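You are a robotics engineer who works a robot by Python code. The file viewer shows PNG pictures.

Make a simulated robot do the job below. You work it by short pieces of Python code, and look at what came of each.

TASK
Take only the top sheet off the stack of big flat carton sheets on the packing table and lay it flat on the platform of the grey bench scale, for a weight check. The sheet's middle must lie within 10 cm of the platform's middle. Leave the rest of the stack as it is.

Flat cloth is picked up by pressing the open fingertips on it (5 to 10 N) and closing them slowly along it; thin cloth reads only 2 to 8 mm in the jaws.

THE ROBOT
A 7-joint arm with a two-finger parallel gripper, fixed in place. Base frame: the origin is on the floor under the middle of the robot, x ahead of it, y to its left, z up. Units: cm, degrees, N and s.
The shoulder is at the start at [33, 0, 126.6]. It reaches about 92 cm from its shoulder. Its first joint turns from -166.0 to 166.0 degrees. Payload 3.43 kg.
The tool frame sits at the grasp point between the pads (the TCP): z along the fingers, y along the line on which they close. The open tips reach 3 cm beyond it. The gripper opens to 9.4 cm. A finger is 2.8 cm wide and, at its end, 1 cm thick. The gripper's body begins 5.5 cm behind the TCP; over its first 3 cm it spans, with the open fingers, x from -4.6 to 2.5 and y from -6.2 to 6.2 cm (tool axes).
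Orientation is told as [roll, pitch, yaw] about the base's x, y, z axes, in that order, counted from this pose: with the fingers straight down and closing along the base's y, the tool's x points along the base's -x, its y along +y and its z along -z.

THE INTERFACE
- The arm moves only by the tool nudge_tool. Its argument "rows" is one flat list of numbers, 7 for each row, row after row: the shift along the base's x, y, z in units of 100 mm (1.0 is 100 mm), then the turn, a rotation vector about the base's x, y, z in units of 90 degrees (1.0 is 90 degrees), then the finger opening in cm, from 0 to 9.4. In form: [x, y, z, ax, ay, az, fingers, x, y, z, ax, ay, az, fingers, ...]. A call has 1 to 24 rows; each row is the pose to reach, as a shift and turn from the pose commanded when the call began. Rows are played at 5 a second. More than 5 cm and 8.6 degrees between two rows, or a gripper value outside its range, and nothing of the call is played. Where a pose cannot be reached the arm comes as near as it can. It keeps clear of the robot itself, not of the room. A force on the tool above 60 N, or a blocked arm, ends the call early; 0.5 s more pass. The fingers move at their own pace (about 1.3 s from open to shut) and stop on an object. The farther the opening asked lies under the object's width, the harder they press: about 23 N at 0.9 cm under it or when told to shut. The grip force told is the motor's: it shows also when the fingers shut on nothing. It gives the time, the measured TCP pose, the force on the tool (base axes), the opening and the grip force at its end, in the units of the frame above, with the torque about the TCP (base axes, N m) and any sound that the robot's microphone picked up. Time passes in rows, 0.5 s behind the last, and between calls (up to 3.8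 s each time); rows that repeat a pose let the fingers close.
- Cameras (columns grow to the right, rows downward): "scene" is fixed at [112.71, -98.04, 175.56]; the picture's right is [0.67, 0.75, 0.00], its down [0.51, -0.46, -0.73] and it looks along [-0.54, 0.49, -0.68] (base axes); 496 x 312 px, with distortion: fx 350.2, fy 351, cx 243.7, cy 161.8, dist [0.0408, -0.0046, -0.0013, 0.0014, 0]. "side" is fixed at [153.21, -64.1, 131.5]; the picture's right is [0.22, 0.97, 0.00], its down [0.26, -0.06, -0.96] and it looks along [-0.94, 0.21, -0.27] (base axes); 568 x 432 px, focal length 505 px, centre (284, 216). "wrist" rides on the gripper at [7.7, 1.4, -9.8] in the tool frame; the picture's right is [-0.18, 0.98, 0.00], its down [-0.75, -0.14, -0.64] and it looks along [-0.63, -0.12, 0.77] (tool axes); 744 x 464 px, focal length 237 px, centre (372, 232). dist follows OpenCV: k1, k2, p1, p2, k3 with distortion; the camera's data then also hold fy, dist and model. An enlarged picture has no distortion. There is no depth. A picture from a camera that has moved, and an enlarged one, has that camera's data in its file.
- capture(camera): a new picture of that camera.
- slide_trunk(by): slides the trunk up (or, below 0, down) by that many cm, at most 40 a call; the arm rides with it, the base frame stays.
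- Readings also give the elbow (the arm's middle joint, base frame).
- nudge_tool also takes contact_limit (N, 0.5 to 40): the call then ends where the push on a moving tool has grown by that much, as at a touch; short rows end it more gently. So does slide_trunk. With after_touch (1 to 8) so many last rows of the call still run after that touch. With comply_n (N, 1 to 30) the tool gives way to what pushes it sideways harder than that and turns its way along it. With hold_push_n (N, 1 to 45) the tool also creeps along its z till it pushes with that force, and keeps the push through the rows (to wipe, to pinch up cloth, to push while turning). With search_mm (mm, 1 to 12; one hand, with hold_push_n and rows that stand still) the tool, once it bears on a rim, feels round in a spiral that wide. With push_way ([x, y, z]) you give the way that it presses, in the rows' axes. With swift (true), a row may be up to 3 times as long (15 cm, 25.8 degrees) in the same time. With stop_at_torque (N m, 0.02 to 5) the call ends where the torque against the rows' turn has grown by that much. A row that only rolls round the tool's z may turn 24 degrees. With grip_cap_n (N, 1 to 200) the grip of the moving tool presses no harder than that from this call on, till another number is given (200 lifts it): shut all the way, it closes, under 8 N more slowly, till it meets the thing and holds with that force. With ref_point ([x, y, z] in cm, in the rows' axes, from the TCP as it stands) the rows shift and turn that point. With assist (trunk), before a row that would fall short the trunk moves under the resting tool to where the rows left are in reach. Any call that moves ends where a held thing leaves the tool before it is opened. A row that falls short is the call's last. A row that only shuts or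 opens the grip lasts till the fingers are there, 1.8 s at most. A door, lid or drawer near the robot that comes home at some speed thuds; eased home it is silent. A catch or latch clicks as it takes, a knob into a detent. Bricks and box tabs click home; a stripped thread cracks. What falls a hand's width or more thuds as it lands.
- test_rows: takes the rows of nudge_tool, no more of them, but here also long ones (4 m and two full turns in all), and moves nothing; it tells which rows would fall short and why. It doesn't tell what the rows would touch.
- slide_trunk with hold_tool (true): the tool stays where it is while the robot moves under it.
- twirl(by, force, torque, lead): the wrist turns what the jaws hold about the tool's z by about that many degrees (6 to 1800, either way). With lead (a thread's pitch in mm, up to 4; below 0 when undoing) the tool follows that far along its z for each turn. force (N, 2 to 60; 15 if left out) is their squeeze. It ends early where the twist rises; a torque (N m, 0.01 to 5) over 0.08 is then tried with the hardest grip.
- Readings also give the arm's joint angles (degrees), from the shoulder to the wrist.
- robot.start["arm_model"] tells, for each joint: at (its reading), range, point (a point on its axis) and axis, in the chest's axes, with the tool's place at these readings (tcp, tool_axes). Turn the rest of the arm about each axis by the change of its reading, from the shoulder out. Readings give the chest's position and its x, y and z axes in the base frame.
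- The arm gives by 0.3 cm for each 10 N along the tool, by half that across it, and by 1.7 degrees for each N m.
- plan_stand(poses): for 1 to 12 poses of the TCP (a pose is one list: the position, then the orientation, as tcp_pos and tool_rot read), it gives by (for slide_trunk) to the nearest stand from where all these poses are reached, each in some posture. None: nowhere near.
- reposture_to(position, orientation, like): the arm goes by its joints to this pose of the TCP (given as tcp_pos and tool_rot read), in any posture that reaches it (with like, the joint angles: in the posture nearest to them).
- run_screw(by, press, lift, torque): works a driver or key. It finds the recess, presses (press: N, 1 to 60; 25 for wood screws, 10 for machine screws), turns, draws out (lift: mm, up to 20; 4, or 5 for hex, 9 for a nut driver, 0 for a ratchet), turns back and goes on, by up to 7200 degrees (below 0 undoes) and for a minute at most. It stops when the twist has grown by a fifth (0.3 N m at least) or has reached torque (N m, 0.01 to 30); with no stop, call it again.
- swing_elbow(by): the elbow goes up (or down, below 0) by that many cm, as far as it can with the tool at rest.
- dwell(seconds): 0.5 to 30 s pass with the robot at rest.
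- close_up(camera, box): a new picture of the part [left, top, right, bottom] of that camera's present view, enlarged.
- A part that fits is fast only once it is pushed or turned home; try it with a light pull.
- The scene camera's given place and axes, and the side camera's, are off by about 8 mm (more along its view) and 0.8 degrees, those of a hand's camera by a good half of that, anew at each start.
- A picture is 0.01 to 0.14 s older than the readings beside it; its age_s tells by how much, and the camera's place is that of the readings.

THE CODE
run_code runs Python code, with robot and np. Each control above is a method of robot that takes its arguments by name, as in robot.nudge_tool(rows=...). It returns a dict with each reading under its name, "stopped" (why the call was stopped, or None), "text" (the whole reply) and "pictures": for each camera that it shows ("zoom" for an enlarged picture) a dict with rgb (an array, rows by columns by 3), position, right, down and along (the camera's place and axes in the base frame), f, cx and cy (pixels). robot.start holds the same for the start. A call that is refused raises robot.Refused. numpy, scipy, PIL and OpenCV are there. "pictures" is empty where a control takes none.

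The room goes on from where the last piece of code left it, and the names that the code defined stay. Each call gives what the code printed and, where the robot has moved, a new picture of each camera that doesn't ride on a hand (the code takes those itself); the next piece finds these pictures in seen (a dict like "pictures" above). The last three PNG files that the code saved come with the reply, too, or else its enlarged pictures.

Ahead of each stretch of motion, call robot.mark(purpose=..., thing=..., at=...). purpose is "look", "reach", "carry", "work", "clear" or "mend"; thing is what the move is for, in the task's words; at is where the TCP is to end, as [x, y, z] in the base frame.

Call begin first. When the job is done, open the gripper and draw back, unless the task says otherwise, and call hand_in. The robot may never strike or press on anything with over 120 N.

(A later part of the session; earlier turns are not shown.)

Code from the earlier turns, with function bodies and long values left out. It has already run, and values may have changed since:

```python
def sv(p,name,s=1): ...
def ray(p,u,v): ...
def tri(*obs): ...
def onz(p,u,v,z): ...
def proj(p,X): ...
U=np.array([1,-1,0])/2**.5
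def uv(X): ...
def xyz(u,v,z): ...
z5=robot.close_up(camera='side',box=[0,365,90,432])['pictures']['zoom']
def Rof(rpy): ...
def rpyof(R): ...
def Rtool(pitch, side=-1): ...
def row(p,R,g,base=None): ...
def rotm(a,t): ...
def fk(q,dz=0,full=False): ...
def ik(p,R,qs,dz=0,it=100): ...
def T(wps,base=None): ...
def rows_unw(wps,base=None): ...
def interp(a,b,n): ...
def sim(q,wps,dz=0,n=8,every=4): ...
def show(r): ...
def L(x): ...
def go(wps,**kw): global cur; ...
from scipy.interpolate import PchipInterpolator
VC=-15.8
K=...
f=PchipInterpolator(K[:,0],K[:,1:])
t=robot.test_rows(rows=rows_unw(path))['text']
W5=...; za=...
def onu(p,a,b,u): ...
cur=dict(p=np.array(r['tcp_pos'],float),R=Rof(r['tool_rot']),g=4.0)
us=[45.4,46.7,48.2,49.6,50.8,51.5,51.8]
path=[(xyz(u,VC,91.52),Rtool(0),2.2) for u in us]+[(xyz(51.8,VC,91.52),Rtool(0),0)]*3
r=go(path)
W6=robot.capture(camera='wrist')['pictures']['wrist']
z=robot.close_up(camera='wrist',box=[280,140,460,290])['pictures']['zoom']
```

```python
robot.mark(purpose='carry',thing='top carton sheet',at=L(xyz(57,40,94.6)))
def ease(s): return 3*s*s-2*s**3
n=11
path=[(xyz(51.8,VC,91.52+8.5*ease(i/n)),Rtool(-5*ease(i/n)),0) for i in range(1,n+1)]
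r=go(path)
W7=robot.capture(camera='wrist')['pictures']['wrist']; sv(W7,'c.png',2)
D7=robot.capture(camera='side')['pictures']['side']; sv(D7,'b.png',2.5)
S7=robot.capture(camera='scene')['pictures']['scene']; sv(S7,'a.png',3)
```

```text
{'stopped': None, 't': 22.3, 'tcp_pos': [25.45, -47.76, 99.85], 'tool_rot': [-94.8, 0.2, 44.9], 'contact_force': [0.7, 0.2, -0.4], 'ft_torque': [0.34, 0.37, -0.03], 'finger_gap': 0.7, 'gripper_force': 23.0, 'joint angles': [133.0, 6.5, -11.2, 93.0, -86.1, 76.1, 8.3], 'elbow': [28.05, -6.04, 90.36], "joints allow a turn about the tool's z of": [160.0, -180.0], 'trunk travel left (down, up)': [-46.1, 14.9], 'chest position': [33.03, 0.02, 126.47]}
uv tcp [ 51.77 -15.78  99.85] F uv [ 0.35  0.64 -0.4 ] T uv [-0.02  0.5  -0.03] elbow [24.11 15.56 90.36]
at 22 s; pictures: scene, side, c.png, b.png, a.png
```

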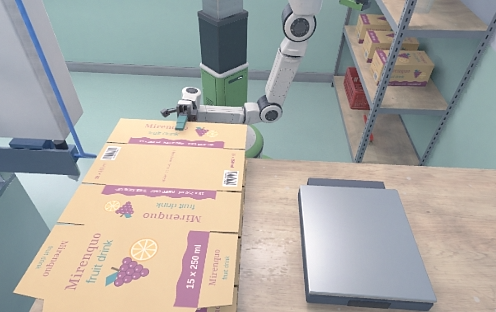

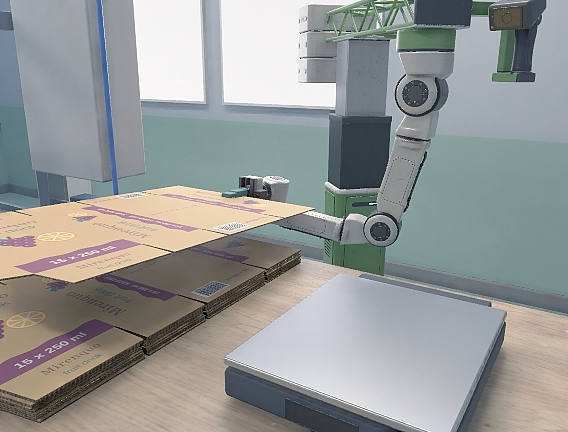

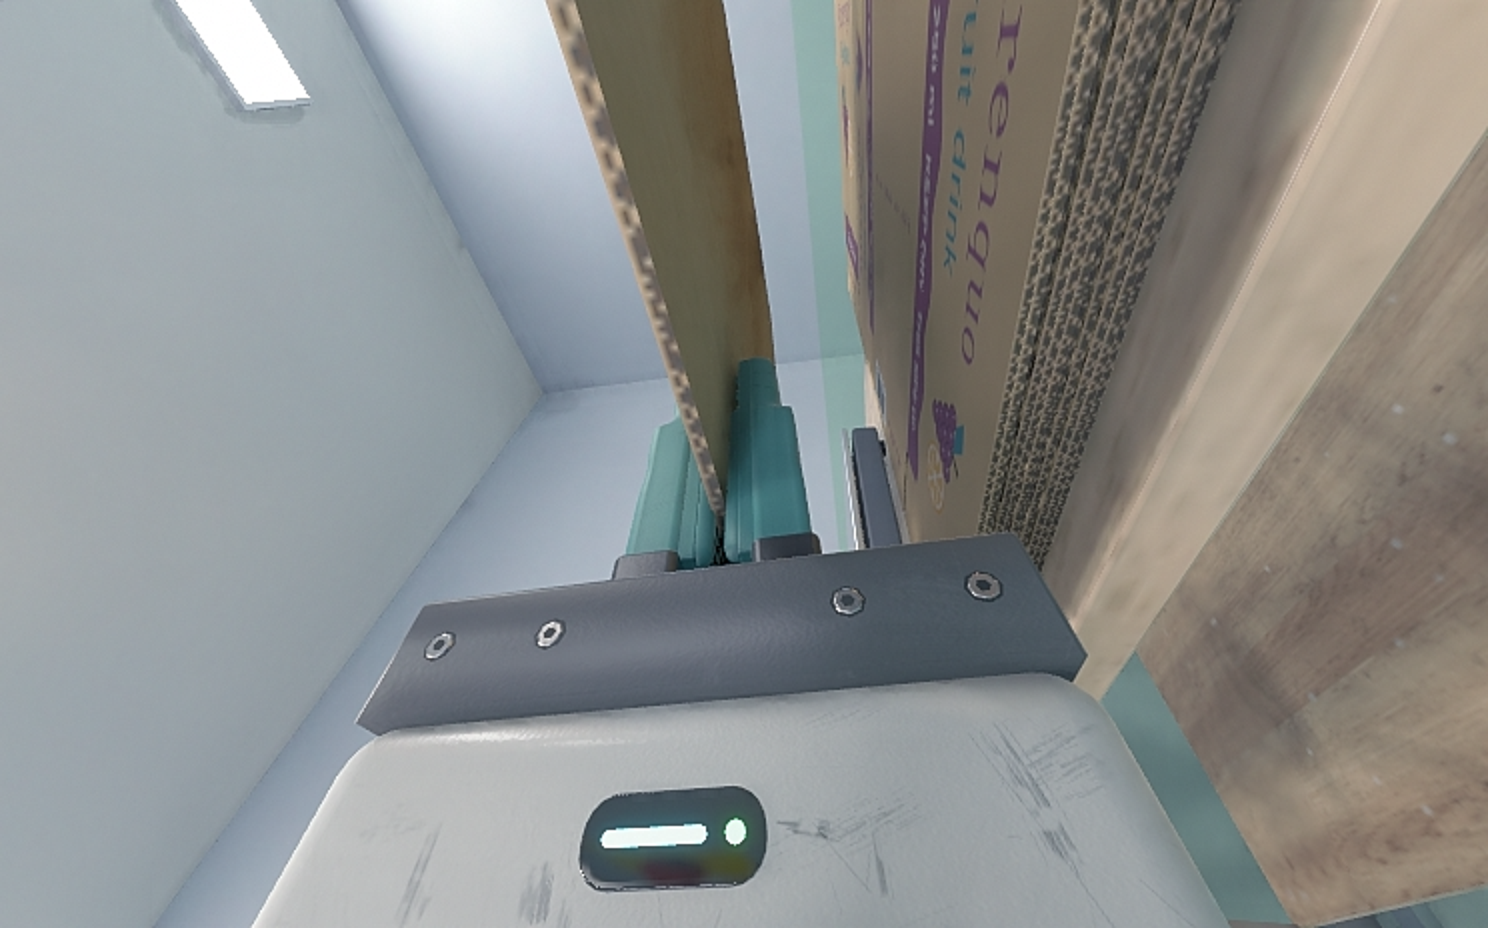

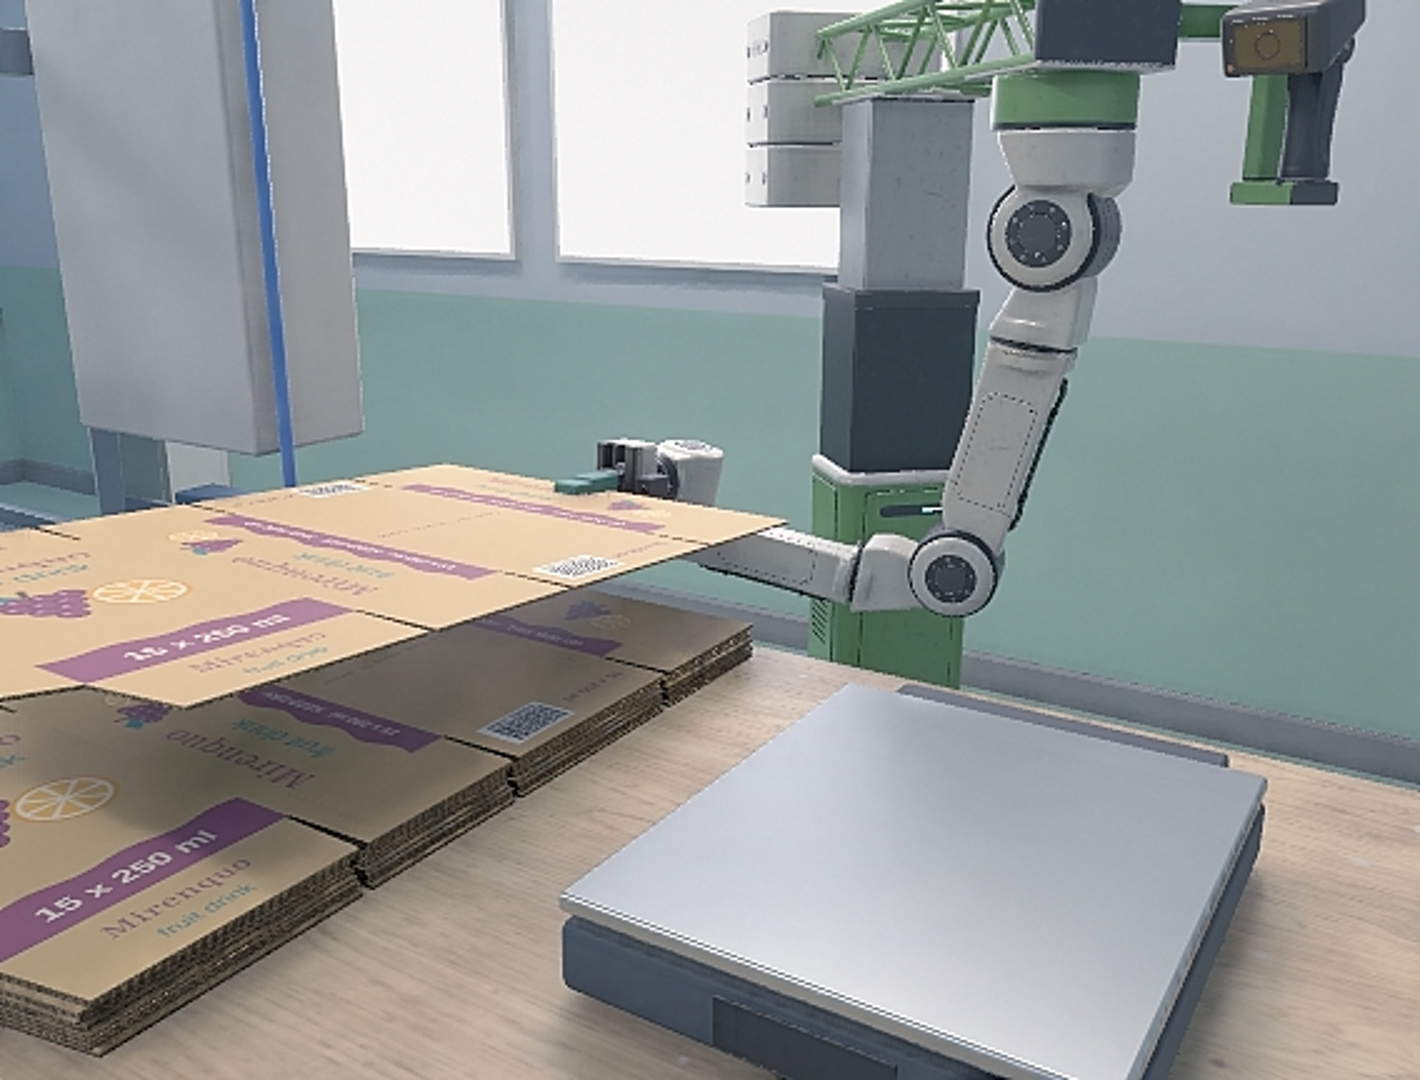

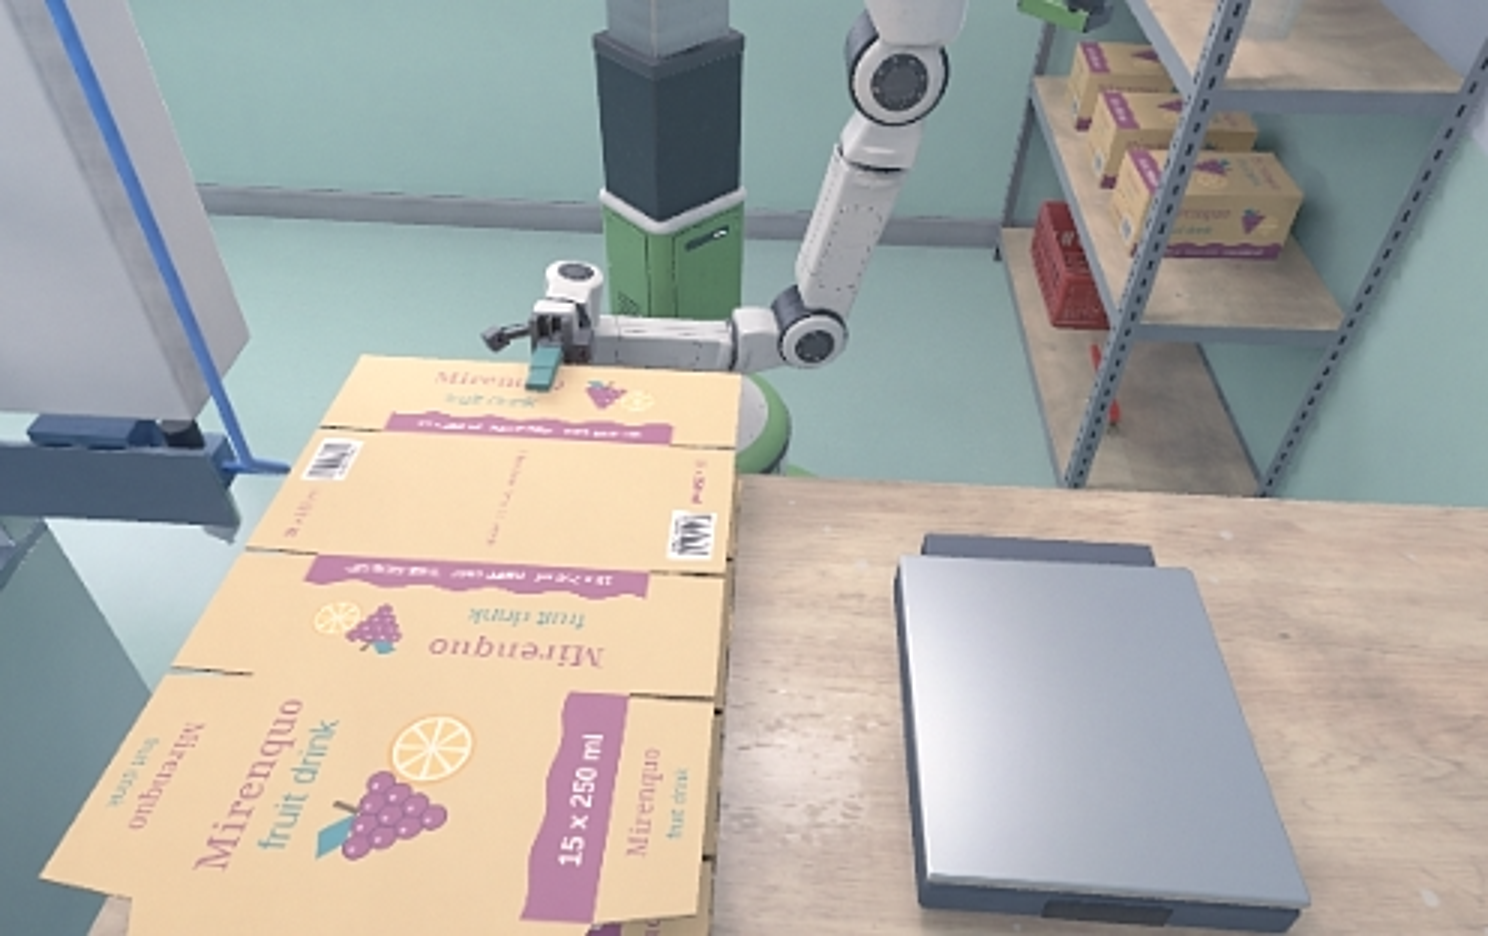

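```python
print('near right',uv(tri((S7,741/3,375/3),(D7,788/2.5,521/2.5))[0]),'near left',uv(tri((S7,360/3,356/3),(D7,437/2.5,464/2.5))[0]),'far right',uv(tri((S7,697/3,914/3),(D7,187/2.5,706/2.5))[0]))
UP,VP=57.3,40.2
n=24
def e2(s,a=0.3):
    # trapezoid speed
    vmax=1/(1-a)
    return vmax*s*s/(2*a) if s<a else (1-vmax*(1-s)**2/(2*a) if s>1-a else vmax*(s-a/2))
carry=[]
for i in range(1,n+1):
    s=i/n; k=ease(np.clip((s-0.6)/0.4,0,1))
    carry.append((xyz(51.8+(UP-51.8)*ease(min(1,s*1.7)),VC+(VP-VC)*e2(s),100-2.8*k),Rtool(-5+3.5*ease(np.clip((s-0.4)/0.6,0,1))),0))
print(robot.test_rows(rows=rows_unw(carry))['text'])
print(robot.test_rows(rows=rows_unw(carry[1::2]+[(xyz(UP,VP,94.5),Rtool(0),0),(xyz(52,VP,94.5),Rtool(0),3),(xyz(49,VP,94.5),Rtool(0),3),(xyz(46,VP,94.5),Rtool(0),3)]))['text'])
sim(np.array(r['joint angles']),carry[3::4],n=4)
```

```text
near right [ 49.05   6.09 100.19] near left [ 49.49 -39.52 100.95] far right [116.07   6.31 104.92]
every row is in reach
every row is in reach
[ 52.87 -12.1  100.  ] [132.   2. -12.  99. -87.  74.  10.] 0.0 elbow [24. 19. 90.]
[ 55.1   -1.13 100.  ] [129. -14. -15. 114. -92.  70.   9.] 0.0 elbow [24. 29. 90.]
[ 56.97  12.2  100.  ] [125. -34. -21. 125. -98.  63.   1.] 0.0 elbow [21. 41. 94.]
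[57.3  25.53 99.79] [119. -56. -27. 129. -99.  55. -18.] 0.0 elbow [ 17.  52. 103.]
[57.3  36.5  98.25] [109. -66. -37. 122. -90.  39. -43.] 0.0 elbow [ 11.  54. 109.]
[57.3 40.2 97.2] [104. -66. -42. 118. -81.  32. -54.] 0.0 elbow [  9.  53. 109.]
at 22 s; pictures: scene, side
```

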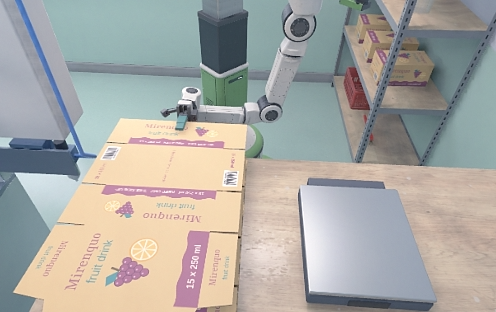

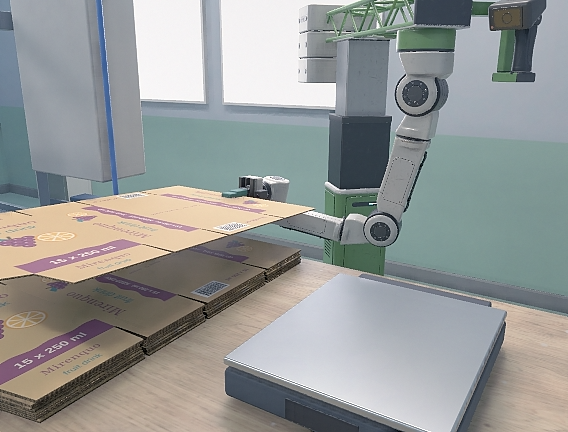

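```python
robot.mark(purpose='carry',thing='top carton sheet',at=L(xyz(UP,VP,94.6)))
r=go(carry)
W8=robot.capture(camera='wrist')['pictures']['wrist']; sv(W8,'c.png',2)
D8=robot.capture(camera='side')['pictures']['side']; sv(D8,'b.png',2.5)
S8=robot.capture(camera='scene')['pictures']['scene']; sv(S8,'a.png',3)
```

```text
{'stopped': None, 't': 28.4, 'tcp_pos': [69.02, -12.2, 97.04], 'tool_rot': [-91.4, 0.5, 45.4], 'contact_force': [0.9, 0.9, -1.0], 'ft_torque': [0.28, 0.32, -0.02], 'finger_gap': 0.7, 'gripper_force': 22.8, 'joint angles': [97.5, -60.3, -44.7, 118.6, -73.8, 22.8, -58.4], 'elbow': [39.63, 30.29, 105.95], "joints allow a turn about the tool's z of": [360.0, -120.0], 'trunk travel left (down, up)': [-46.1, 14.9], 'chest position': [33.04, 0.04, 126.52]}
uv tcp [57.43 40.18 97.04] F uv [ 0.    1.27 -1.  ] T uv [-0.03  0.42 -0.02] elbow [  6.6   49.44 105.95]
at 28 s; pictures: scene, side, c.png, b.png, a.png
```

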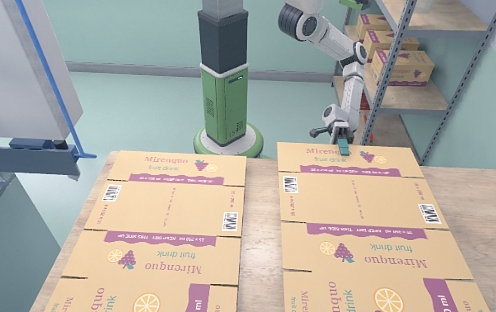

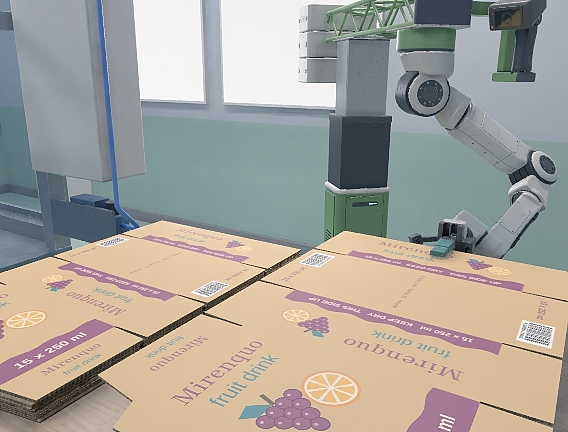

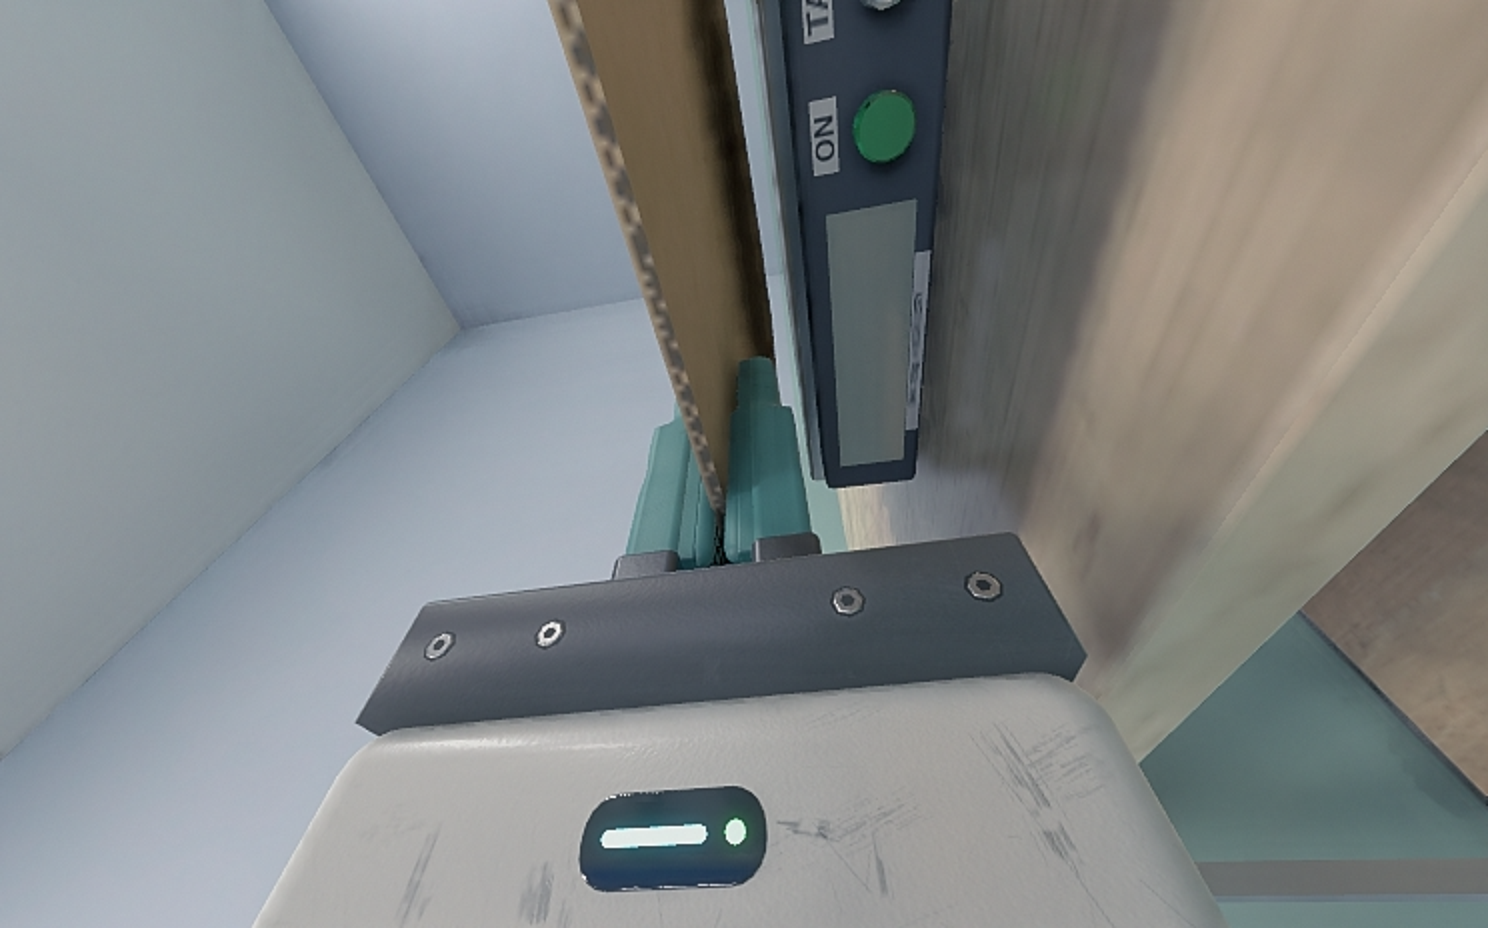

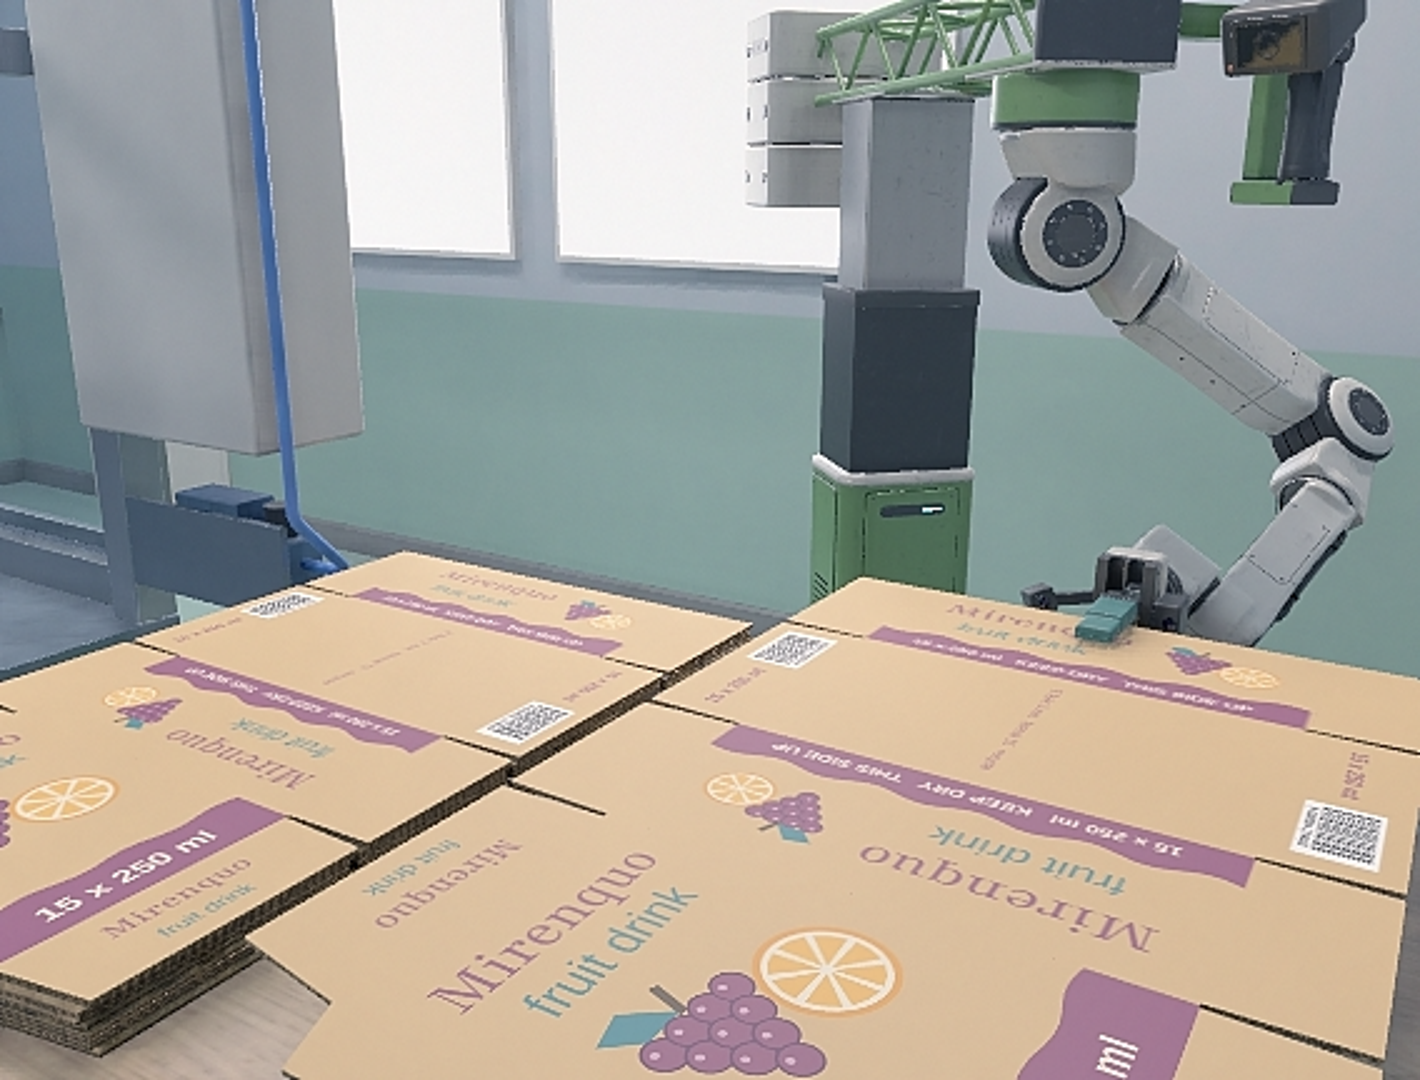

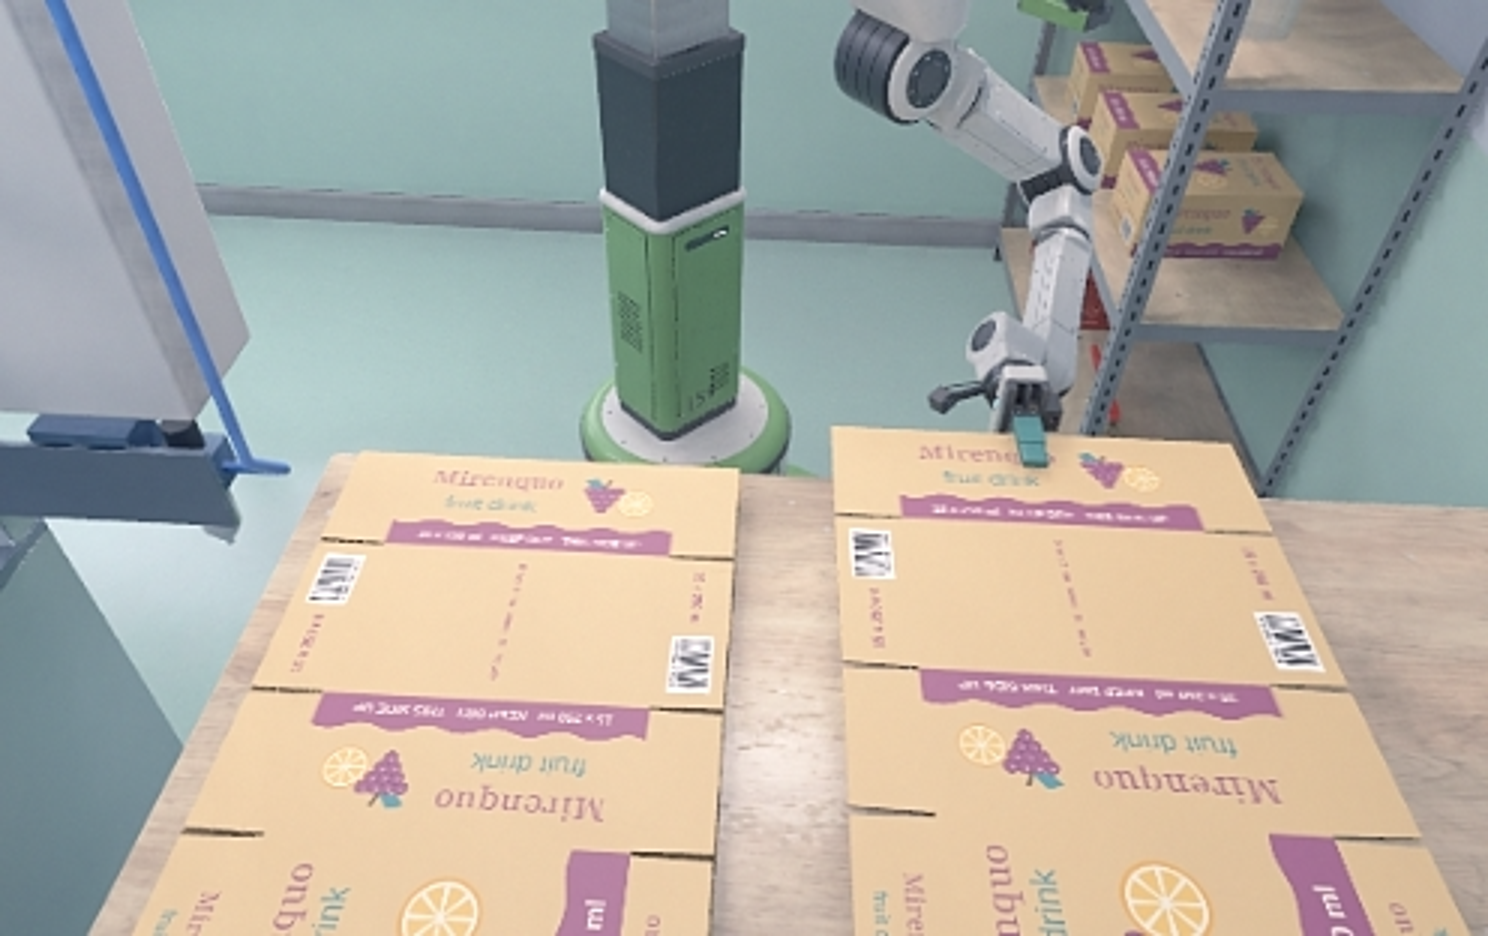

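```python
nl=uv(tri((S8,832/3,426/3),(D8,862/2.5,576/2.5))[0]); s3l=uv(tri((S8,850/3,807/3),(D8,510/2.5,783/2.5))[0]); s3r=uv(tri((S8,1421/3,838/3),(D8,1385/2.5,1058/2.5))[0])
print(nl,s3l,s3r,uv(onz(S8,1231/3,444/3,nl[2])),uv(onz(D8,247/2.5,937/2.5,s3l[2])))
print('platform front',onu(W8,757/2,2/2,72.4),onu(W8,812/2,478/2,72.4),onu(W8,779/2,2/2,72.4))
z=robot.close_up(camera='wrist',box=[350,60,480,160])['pictures']['zoom']; z8=z
```

```text
[55.08 16.94 97.92] [103.58  17.62  98.19] [102.87  62.69  97.58] [56.12 61.21 97.92] [121.71  17.66  98.19]
platform front [72.4  30.66 95.03] [72.4  55.08 95.05] [72.4  30.81 94.22]
at 28 s; pictures: 060_zoom.png
```

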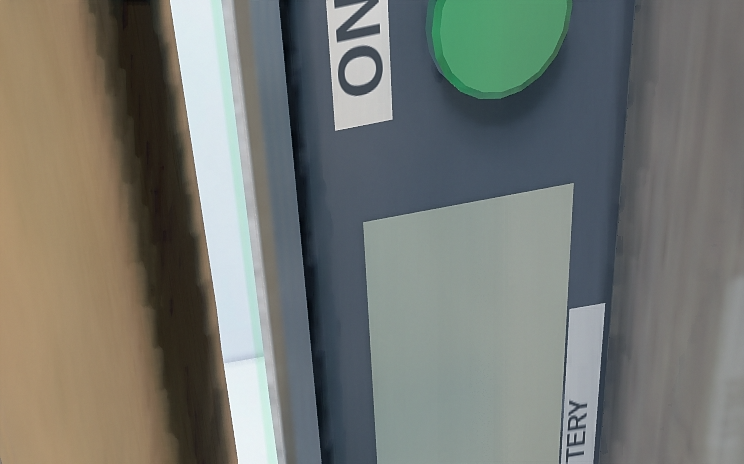

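```python
print(onu(z8,243,100,72.4),onu(z8,272,350,72.4))
zs=[96.9,96.4,95.9,95.45,95.1,94.85,94.7,94.6]; ps=[-1.4,-1.2,-1.0,-0.9,-0.7,-0.5,-0.25,-0.1]
r=go([(xyz(UP,VP,z),Rtool(p),0) for z,p in zip(zs,ps)],contact_limit=4)
W9=robot.capture(camera='wrist')['pictures']['wrist']; sv(W9,'c.png',2)
z=robot.close_up(camera='wrist',box=[280,40,440,160])['pictures']['zoom']; sv(z,'b.png',1.5)
```

```text
[72.4  35.89 95.09] [72.4  40.65 95.1 ]
{'stopped': "stopped in row 8: the force on the tool changed by as much as was asked; the commanded pose now lies on the row's line, as far along as the tool got", 't': 30.7, 'tcp_pos': [68.94, -12.09, 94.75], 'tool_rot': [-90.8, 0.1, 45.2], 'contact_force': [0.8, -0.5, 1.4], 'ft_torque': [0.07, 0.06, -0.09], 'finger_gap': 0.69, 'gripper_force': 23.1, 'joint angles': [97.3, -58.9, -44.3, 115.6, -67.5, 22.7, -63.7], 'elbow': [39.28, 29.78, 104.95], "joints allow a turn about the tool's z of": [360.0, -110.0], 'trunk travel left (down, up)': [-46.1, 14.9], 'chest position': [33.04, 0.04, 126.49], 'stopped in row 8': "the force on the tool changed by as much as was asked; the commanded pose now lies on the row's line, as far along as the tool got"}
uv tcp [57.3  40.2  94.75] F uv [0.92 0.21 1.4 ] T uv [ 0.01  0.09 -0.09] elbow [  6.72  48.83 104.95]
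at 31 s; pictures: scene, side, c.png, b.png
```

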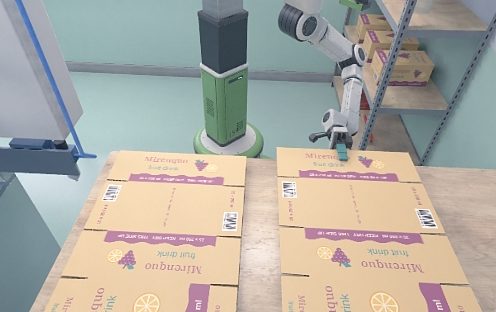

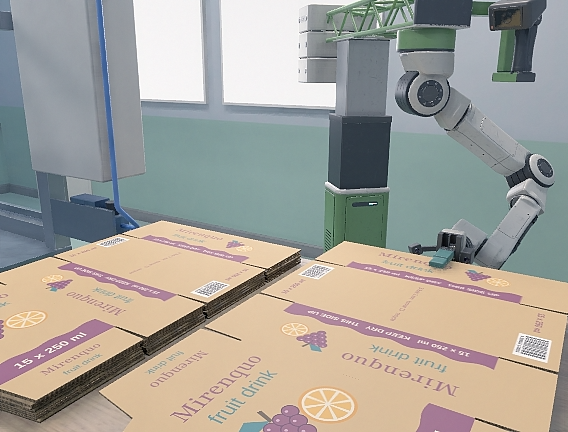

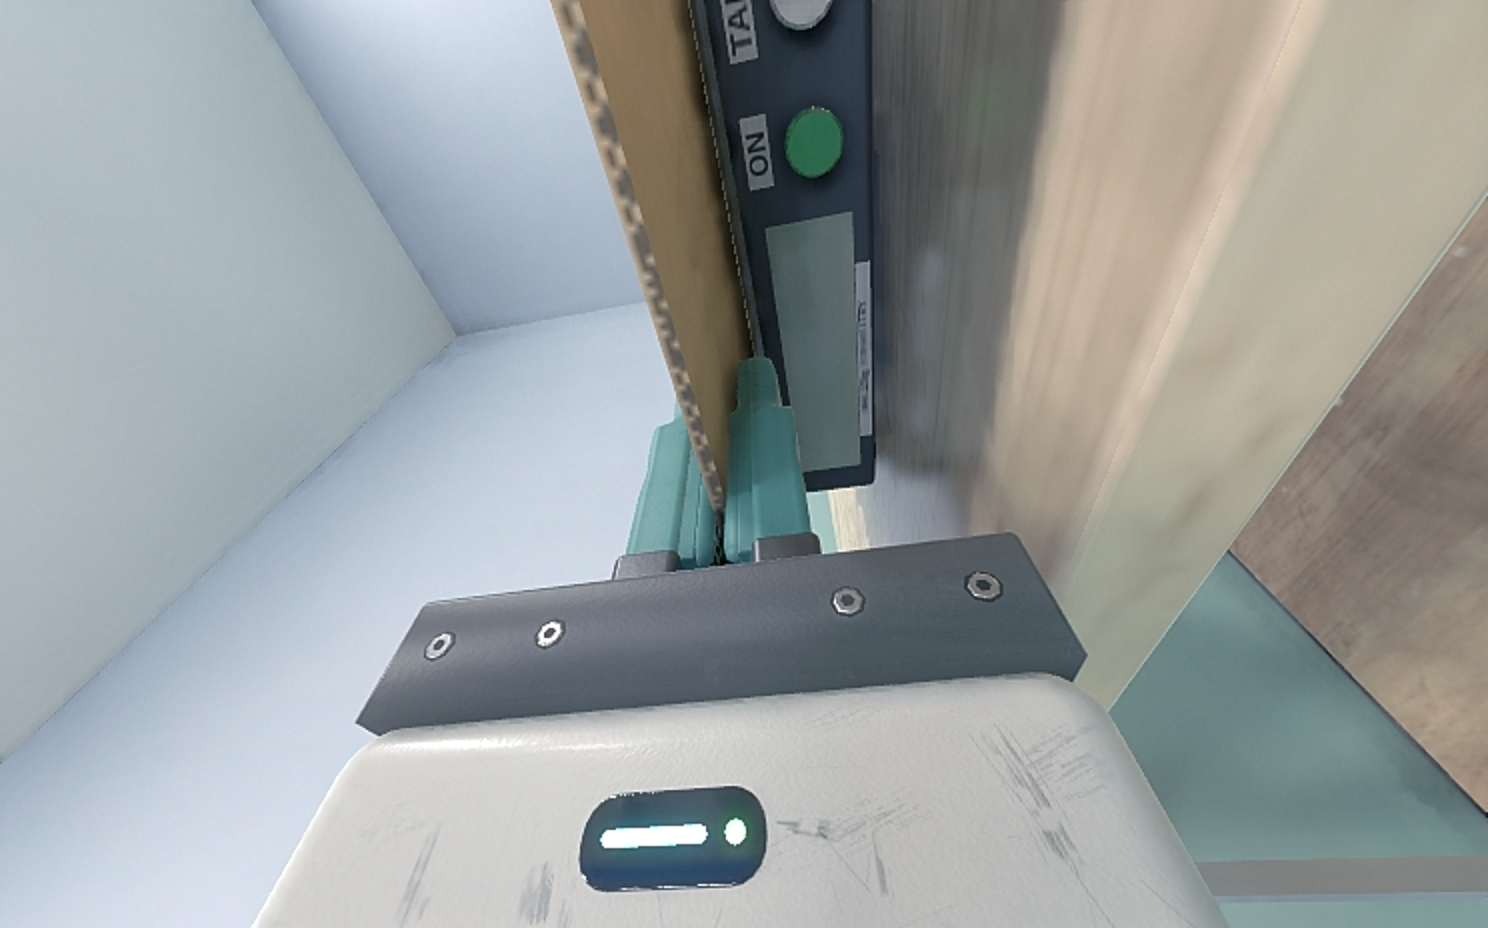

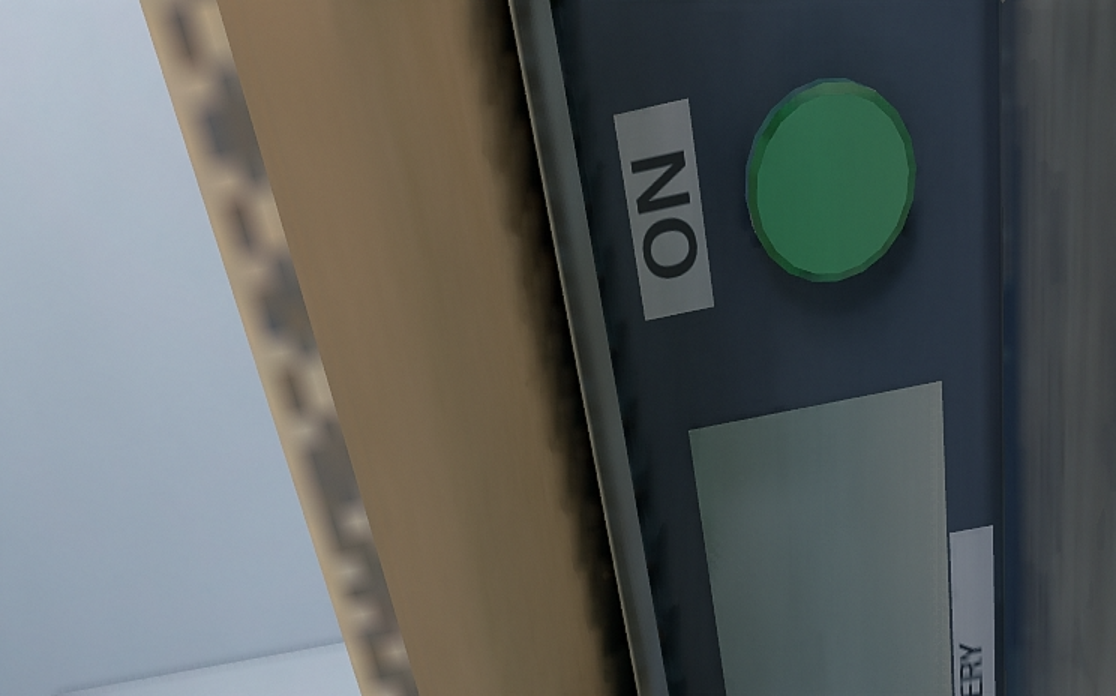

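```python
b=cur['p'].copy(); Rc=cur['R']
ds=[0,0,0,0,0,0.5,1.7,3.5,5.7,8,10.2,12,13.2,13.7]
path=[(b-d*U,Rc,5.0) for d in ds]
t=robot.test_rows(rows=rows_unw(path))['text'];print(t)
if t.startswith('every'):
    robot.mark(purpose='clear',thing='top carton sheet',at=L(path[-1][0]))
    r=go(path)
    Wf=robot.capture(camera='wrist')['pictures']['wrist']; sv(Wf,'c.png',2)
    Df=robot.capture(camera='side')['pictures']['side']; sv(Df,'b.png',2.5)
    Sf=robot.capture(camera='scene')['pictures']['scene']; sv(Sf,'a.png',3)
```

```text
every row is in reach
{'stopped': None, 't': 35.3, 'tcp_pos': [59.03, -2.48, 94.62], 'tool_rot': [-90.1, 0.1, 45.1], 'contact_force': [-0.4, 0.2, 0.0], 'ft_torque': [-0.03, 0.0, -0.01], 'finger_gap': 5.04, 'gripper_force': 0.1, 'joint angles': [63.1, -66.5, -42.0, 132.9, 4.0, 17.7, -131.8], 'elbow': [20.36, 30.37, 109.26], "joints allow a turn about the tool's z of": [360.0, -40.0], 'trunk travel left (down, up)': [-46.1, 14.9], 'chest position': [33.03, 0.04, 126.49]}
uv tcp [43.49 39.99 94.62] F uv [-0.42 -0.14  0.  ] T uv [-0.02 -0.02 -0.01] elbow [ -7.08  35.87 109.26]
at 35 s; pictures: scene, side, c.png, b.png, a.png
```

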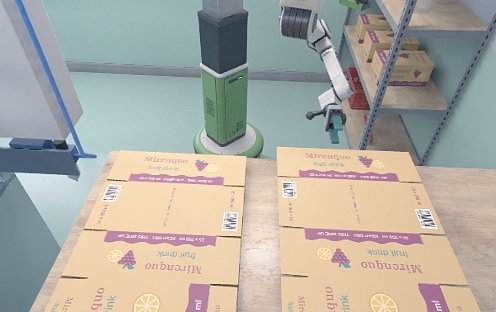

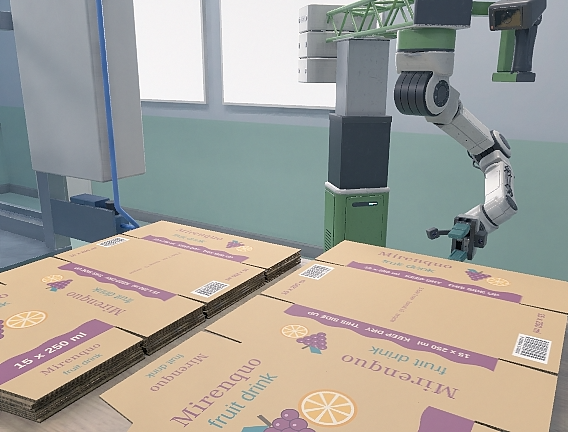

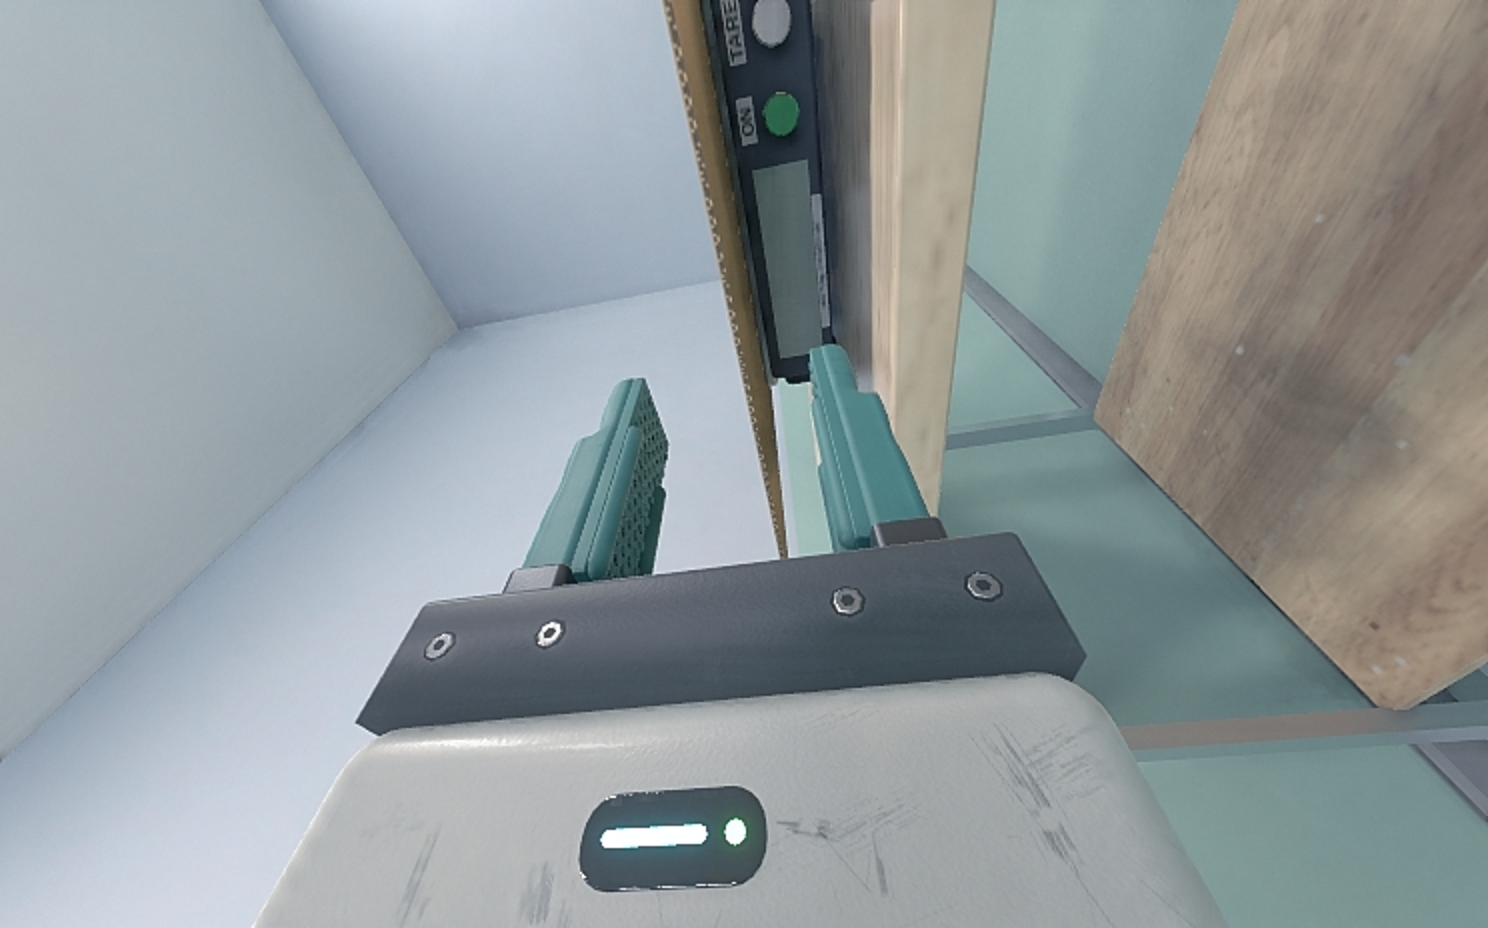

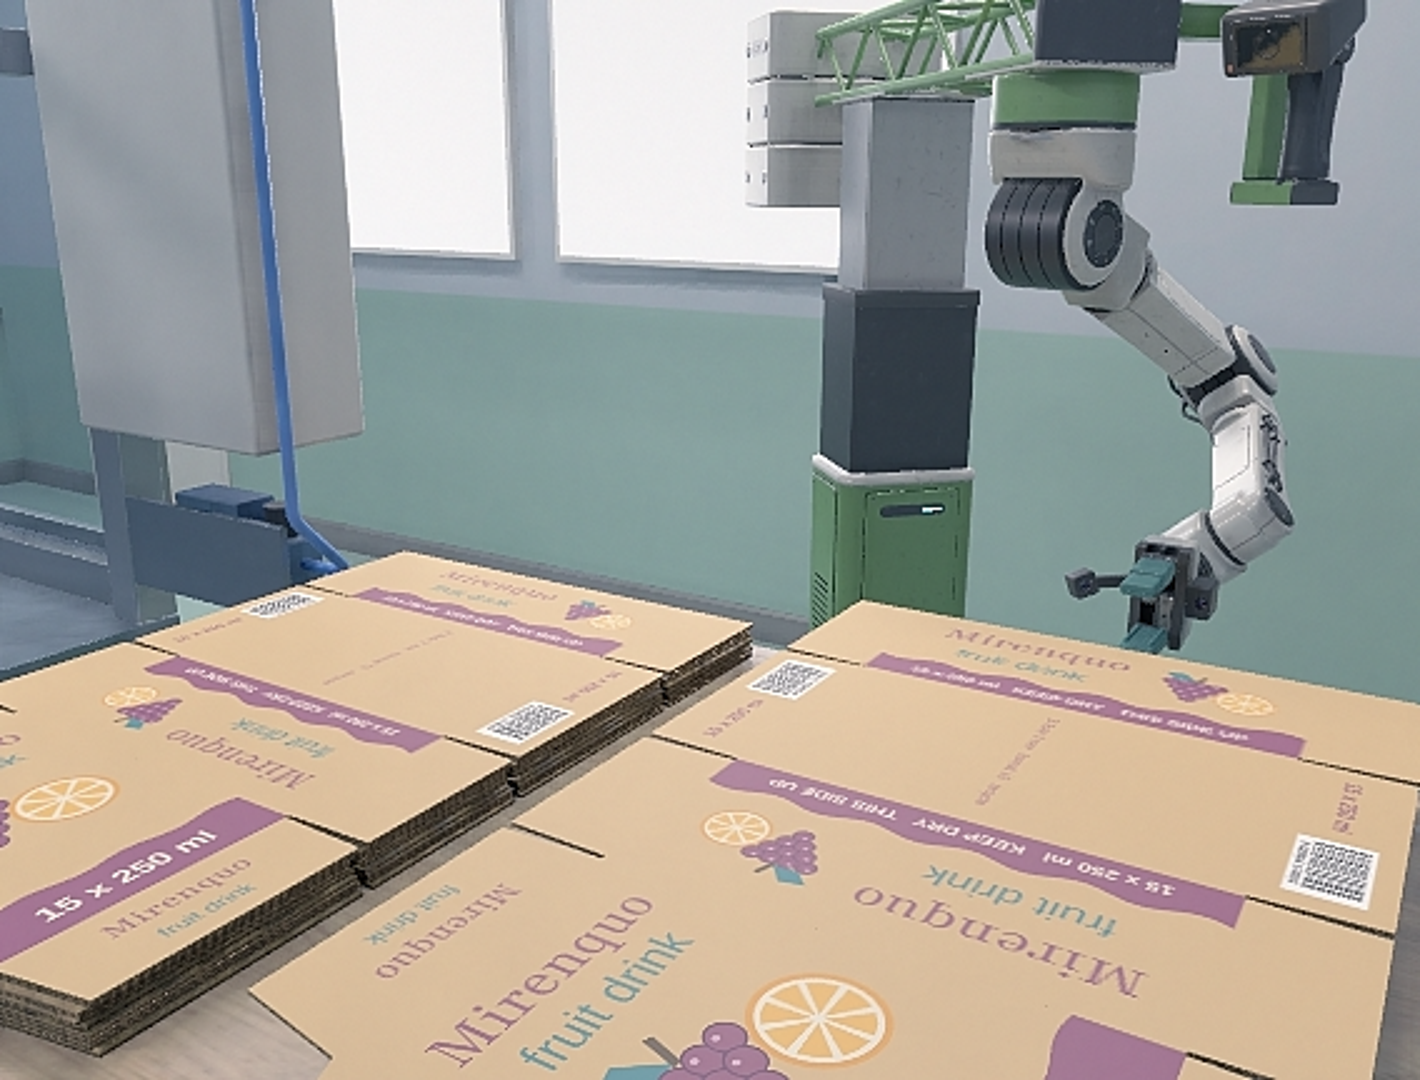

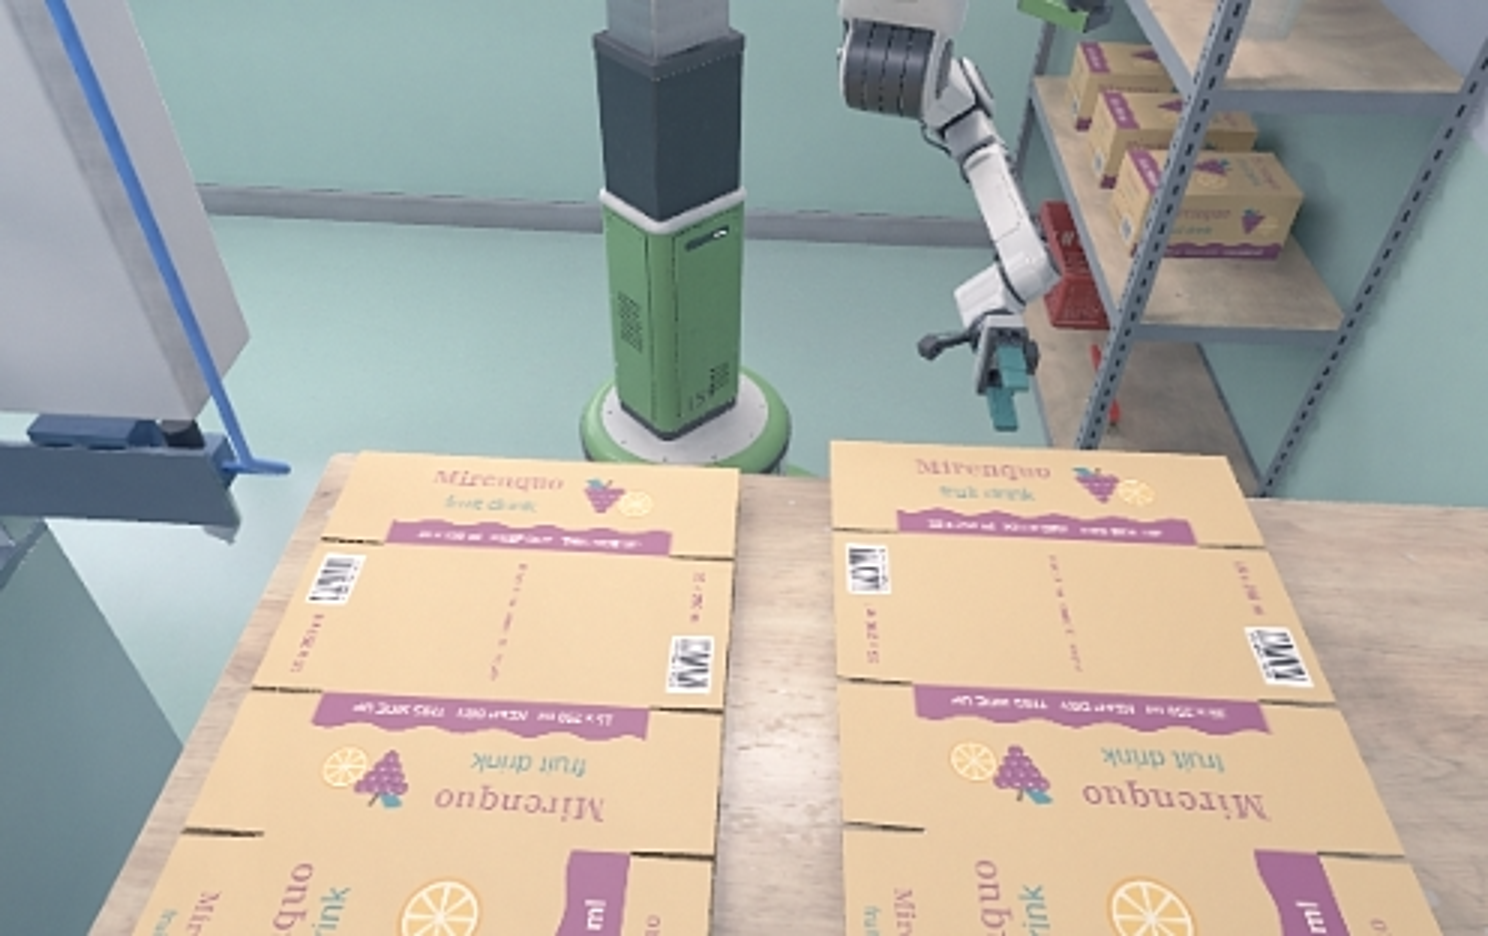

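```python
nl=uv(tri((Sf,831/3,440/3),(Df,861/2.5,600/2.5))[0]); s3l=uv(tri((Sf,845/3,824/3),(Df,512/2.5,823/2.5))[0]); s2r=uv(tri((Sf,1335/3,703/3),(Df,1395/2.5,936/2.5))[0])
nr=uv(onz(Sf,1226/3,456/3,95.0)); fl=uv(onz(Df,249/2.5,989/2.5,s3l[2]))
print(nl,s3l,s2r,nr,fl)
mid=(nr+fl)/2; pc=uv((np.array([88.87,-12.56,94.58])+np.array([92.87,-58.54,94.49]))/2)
print('sheet middle (without tab)',mid,'platform',pc,'off',np.linalg.norm((mid-pc)[:2]))
z=robot.close_up(camera='side',box=[0,365,90,432])['pictures']['zoom']
sv(np.hstack([z5['rgb'],z['rgb']]),'a.png')
```

```text
[55.   16.93 95.67] [103.48  17.45  95.48] [88.47 62.25 95.13] [54.79 61.96 95.  ] [121.86  17.58  95.48]
sheet middle (without tab) [88.33 39.77 95.24] platform [89.39 39.12 94.54] off 1.2476878616064169
at 35 s; pictures: a.png
```

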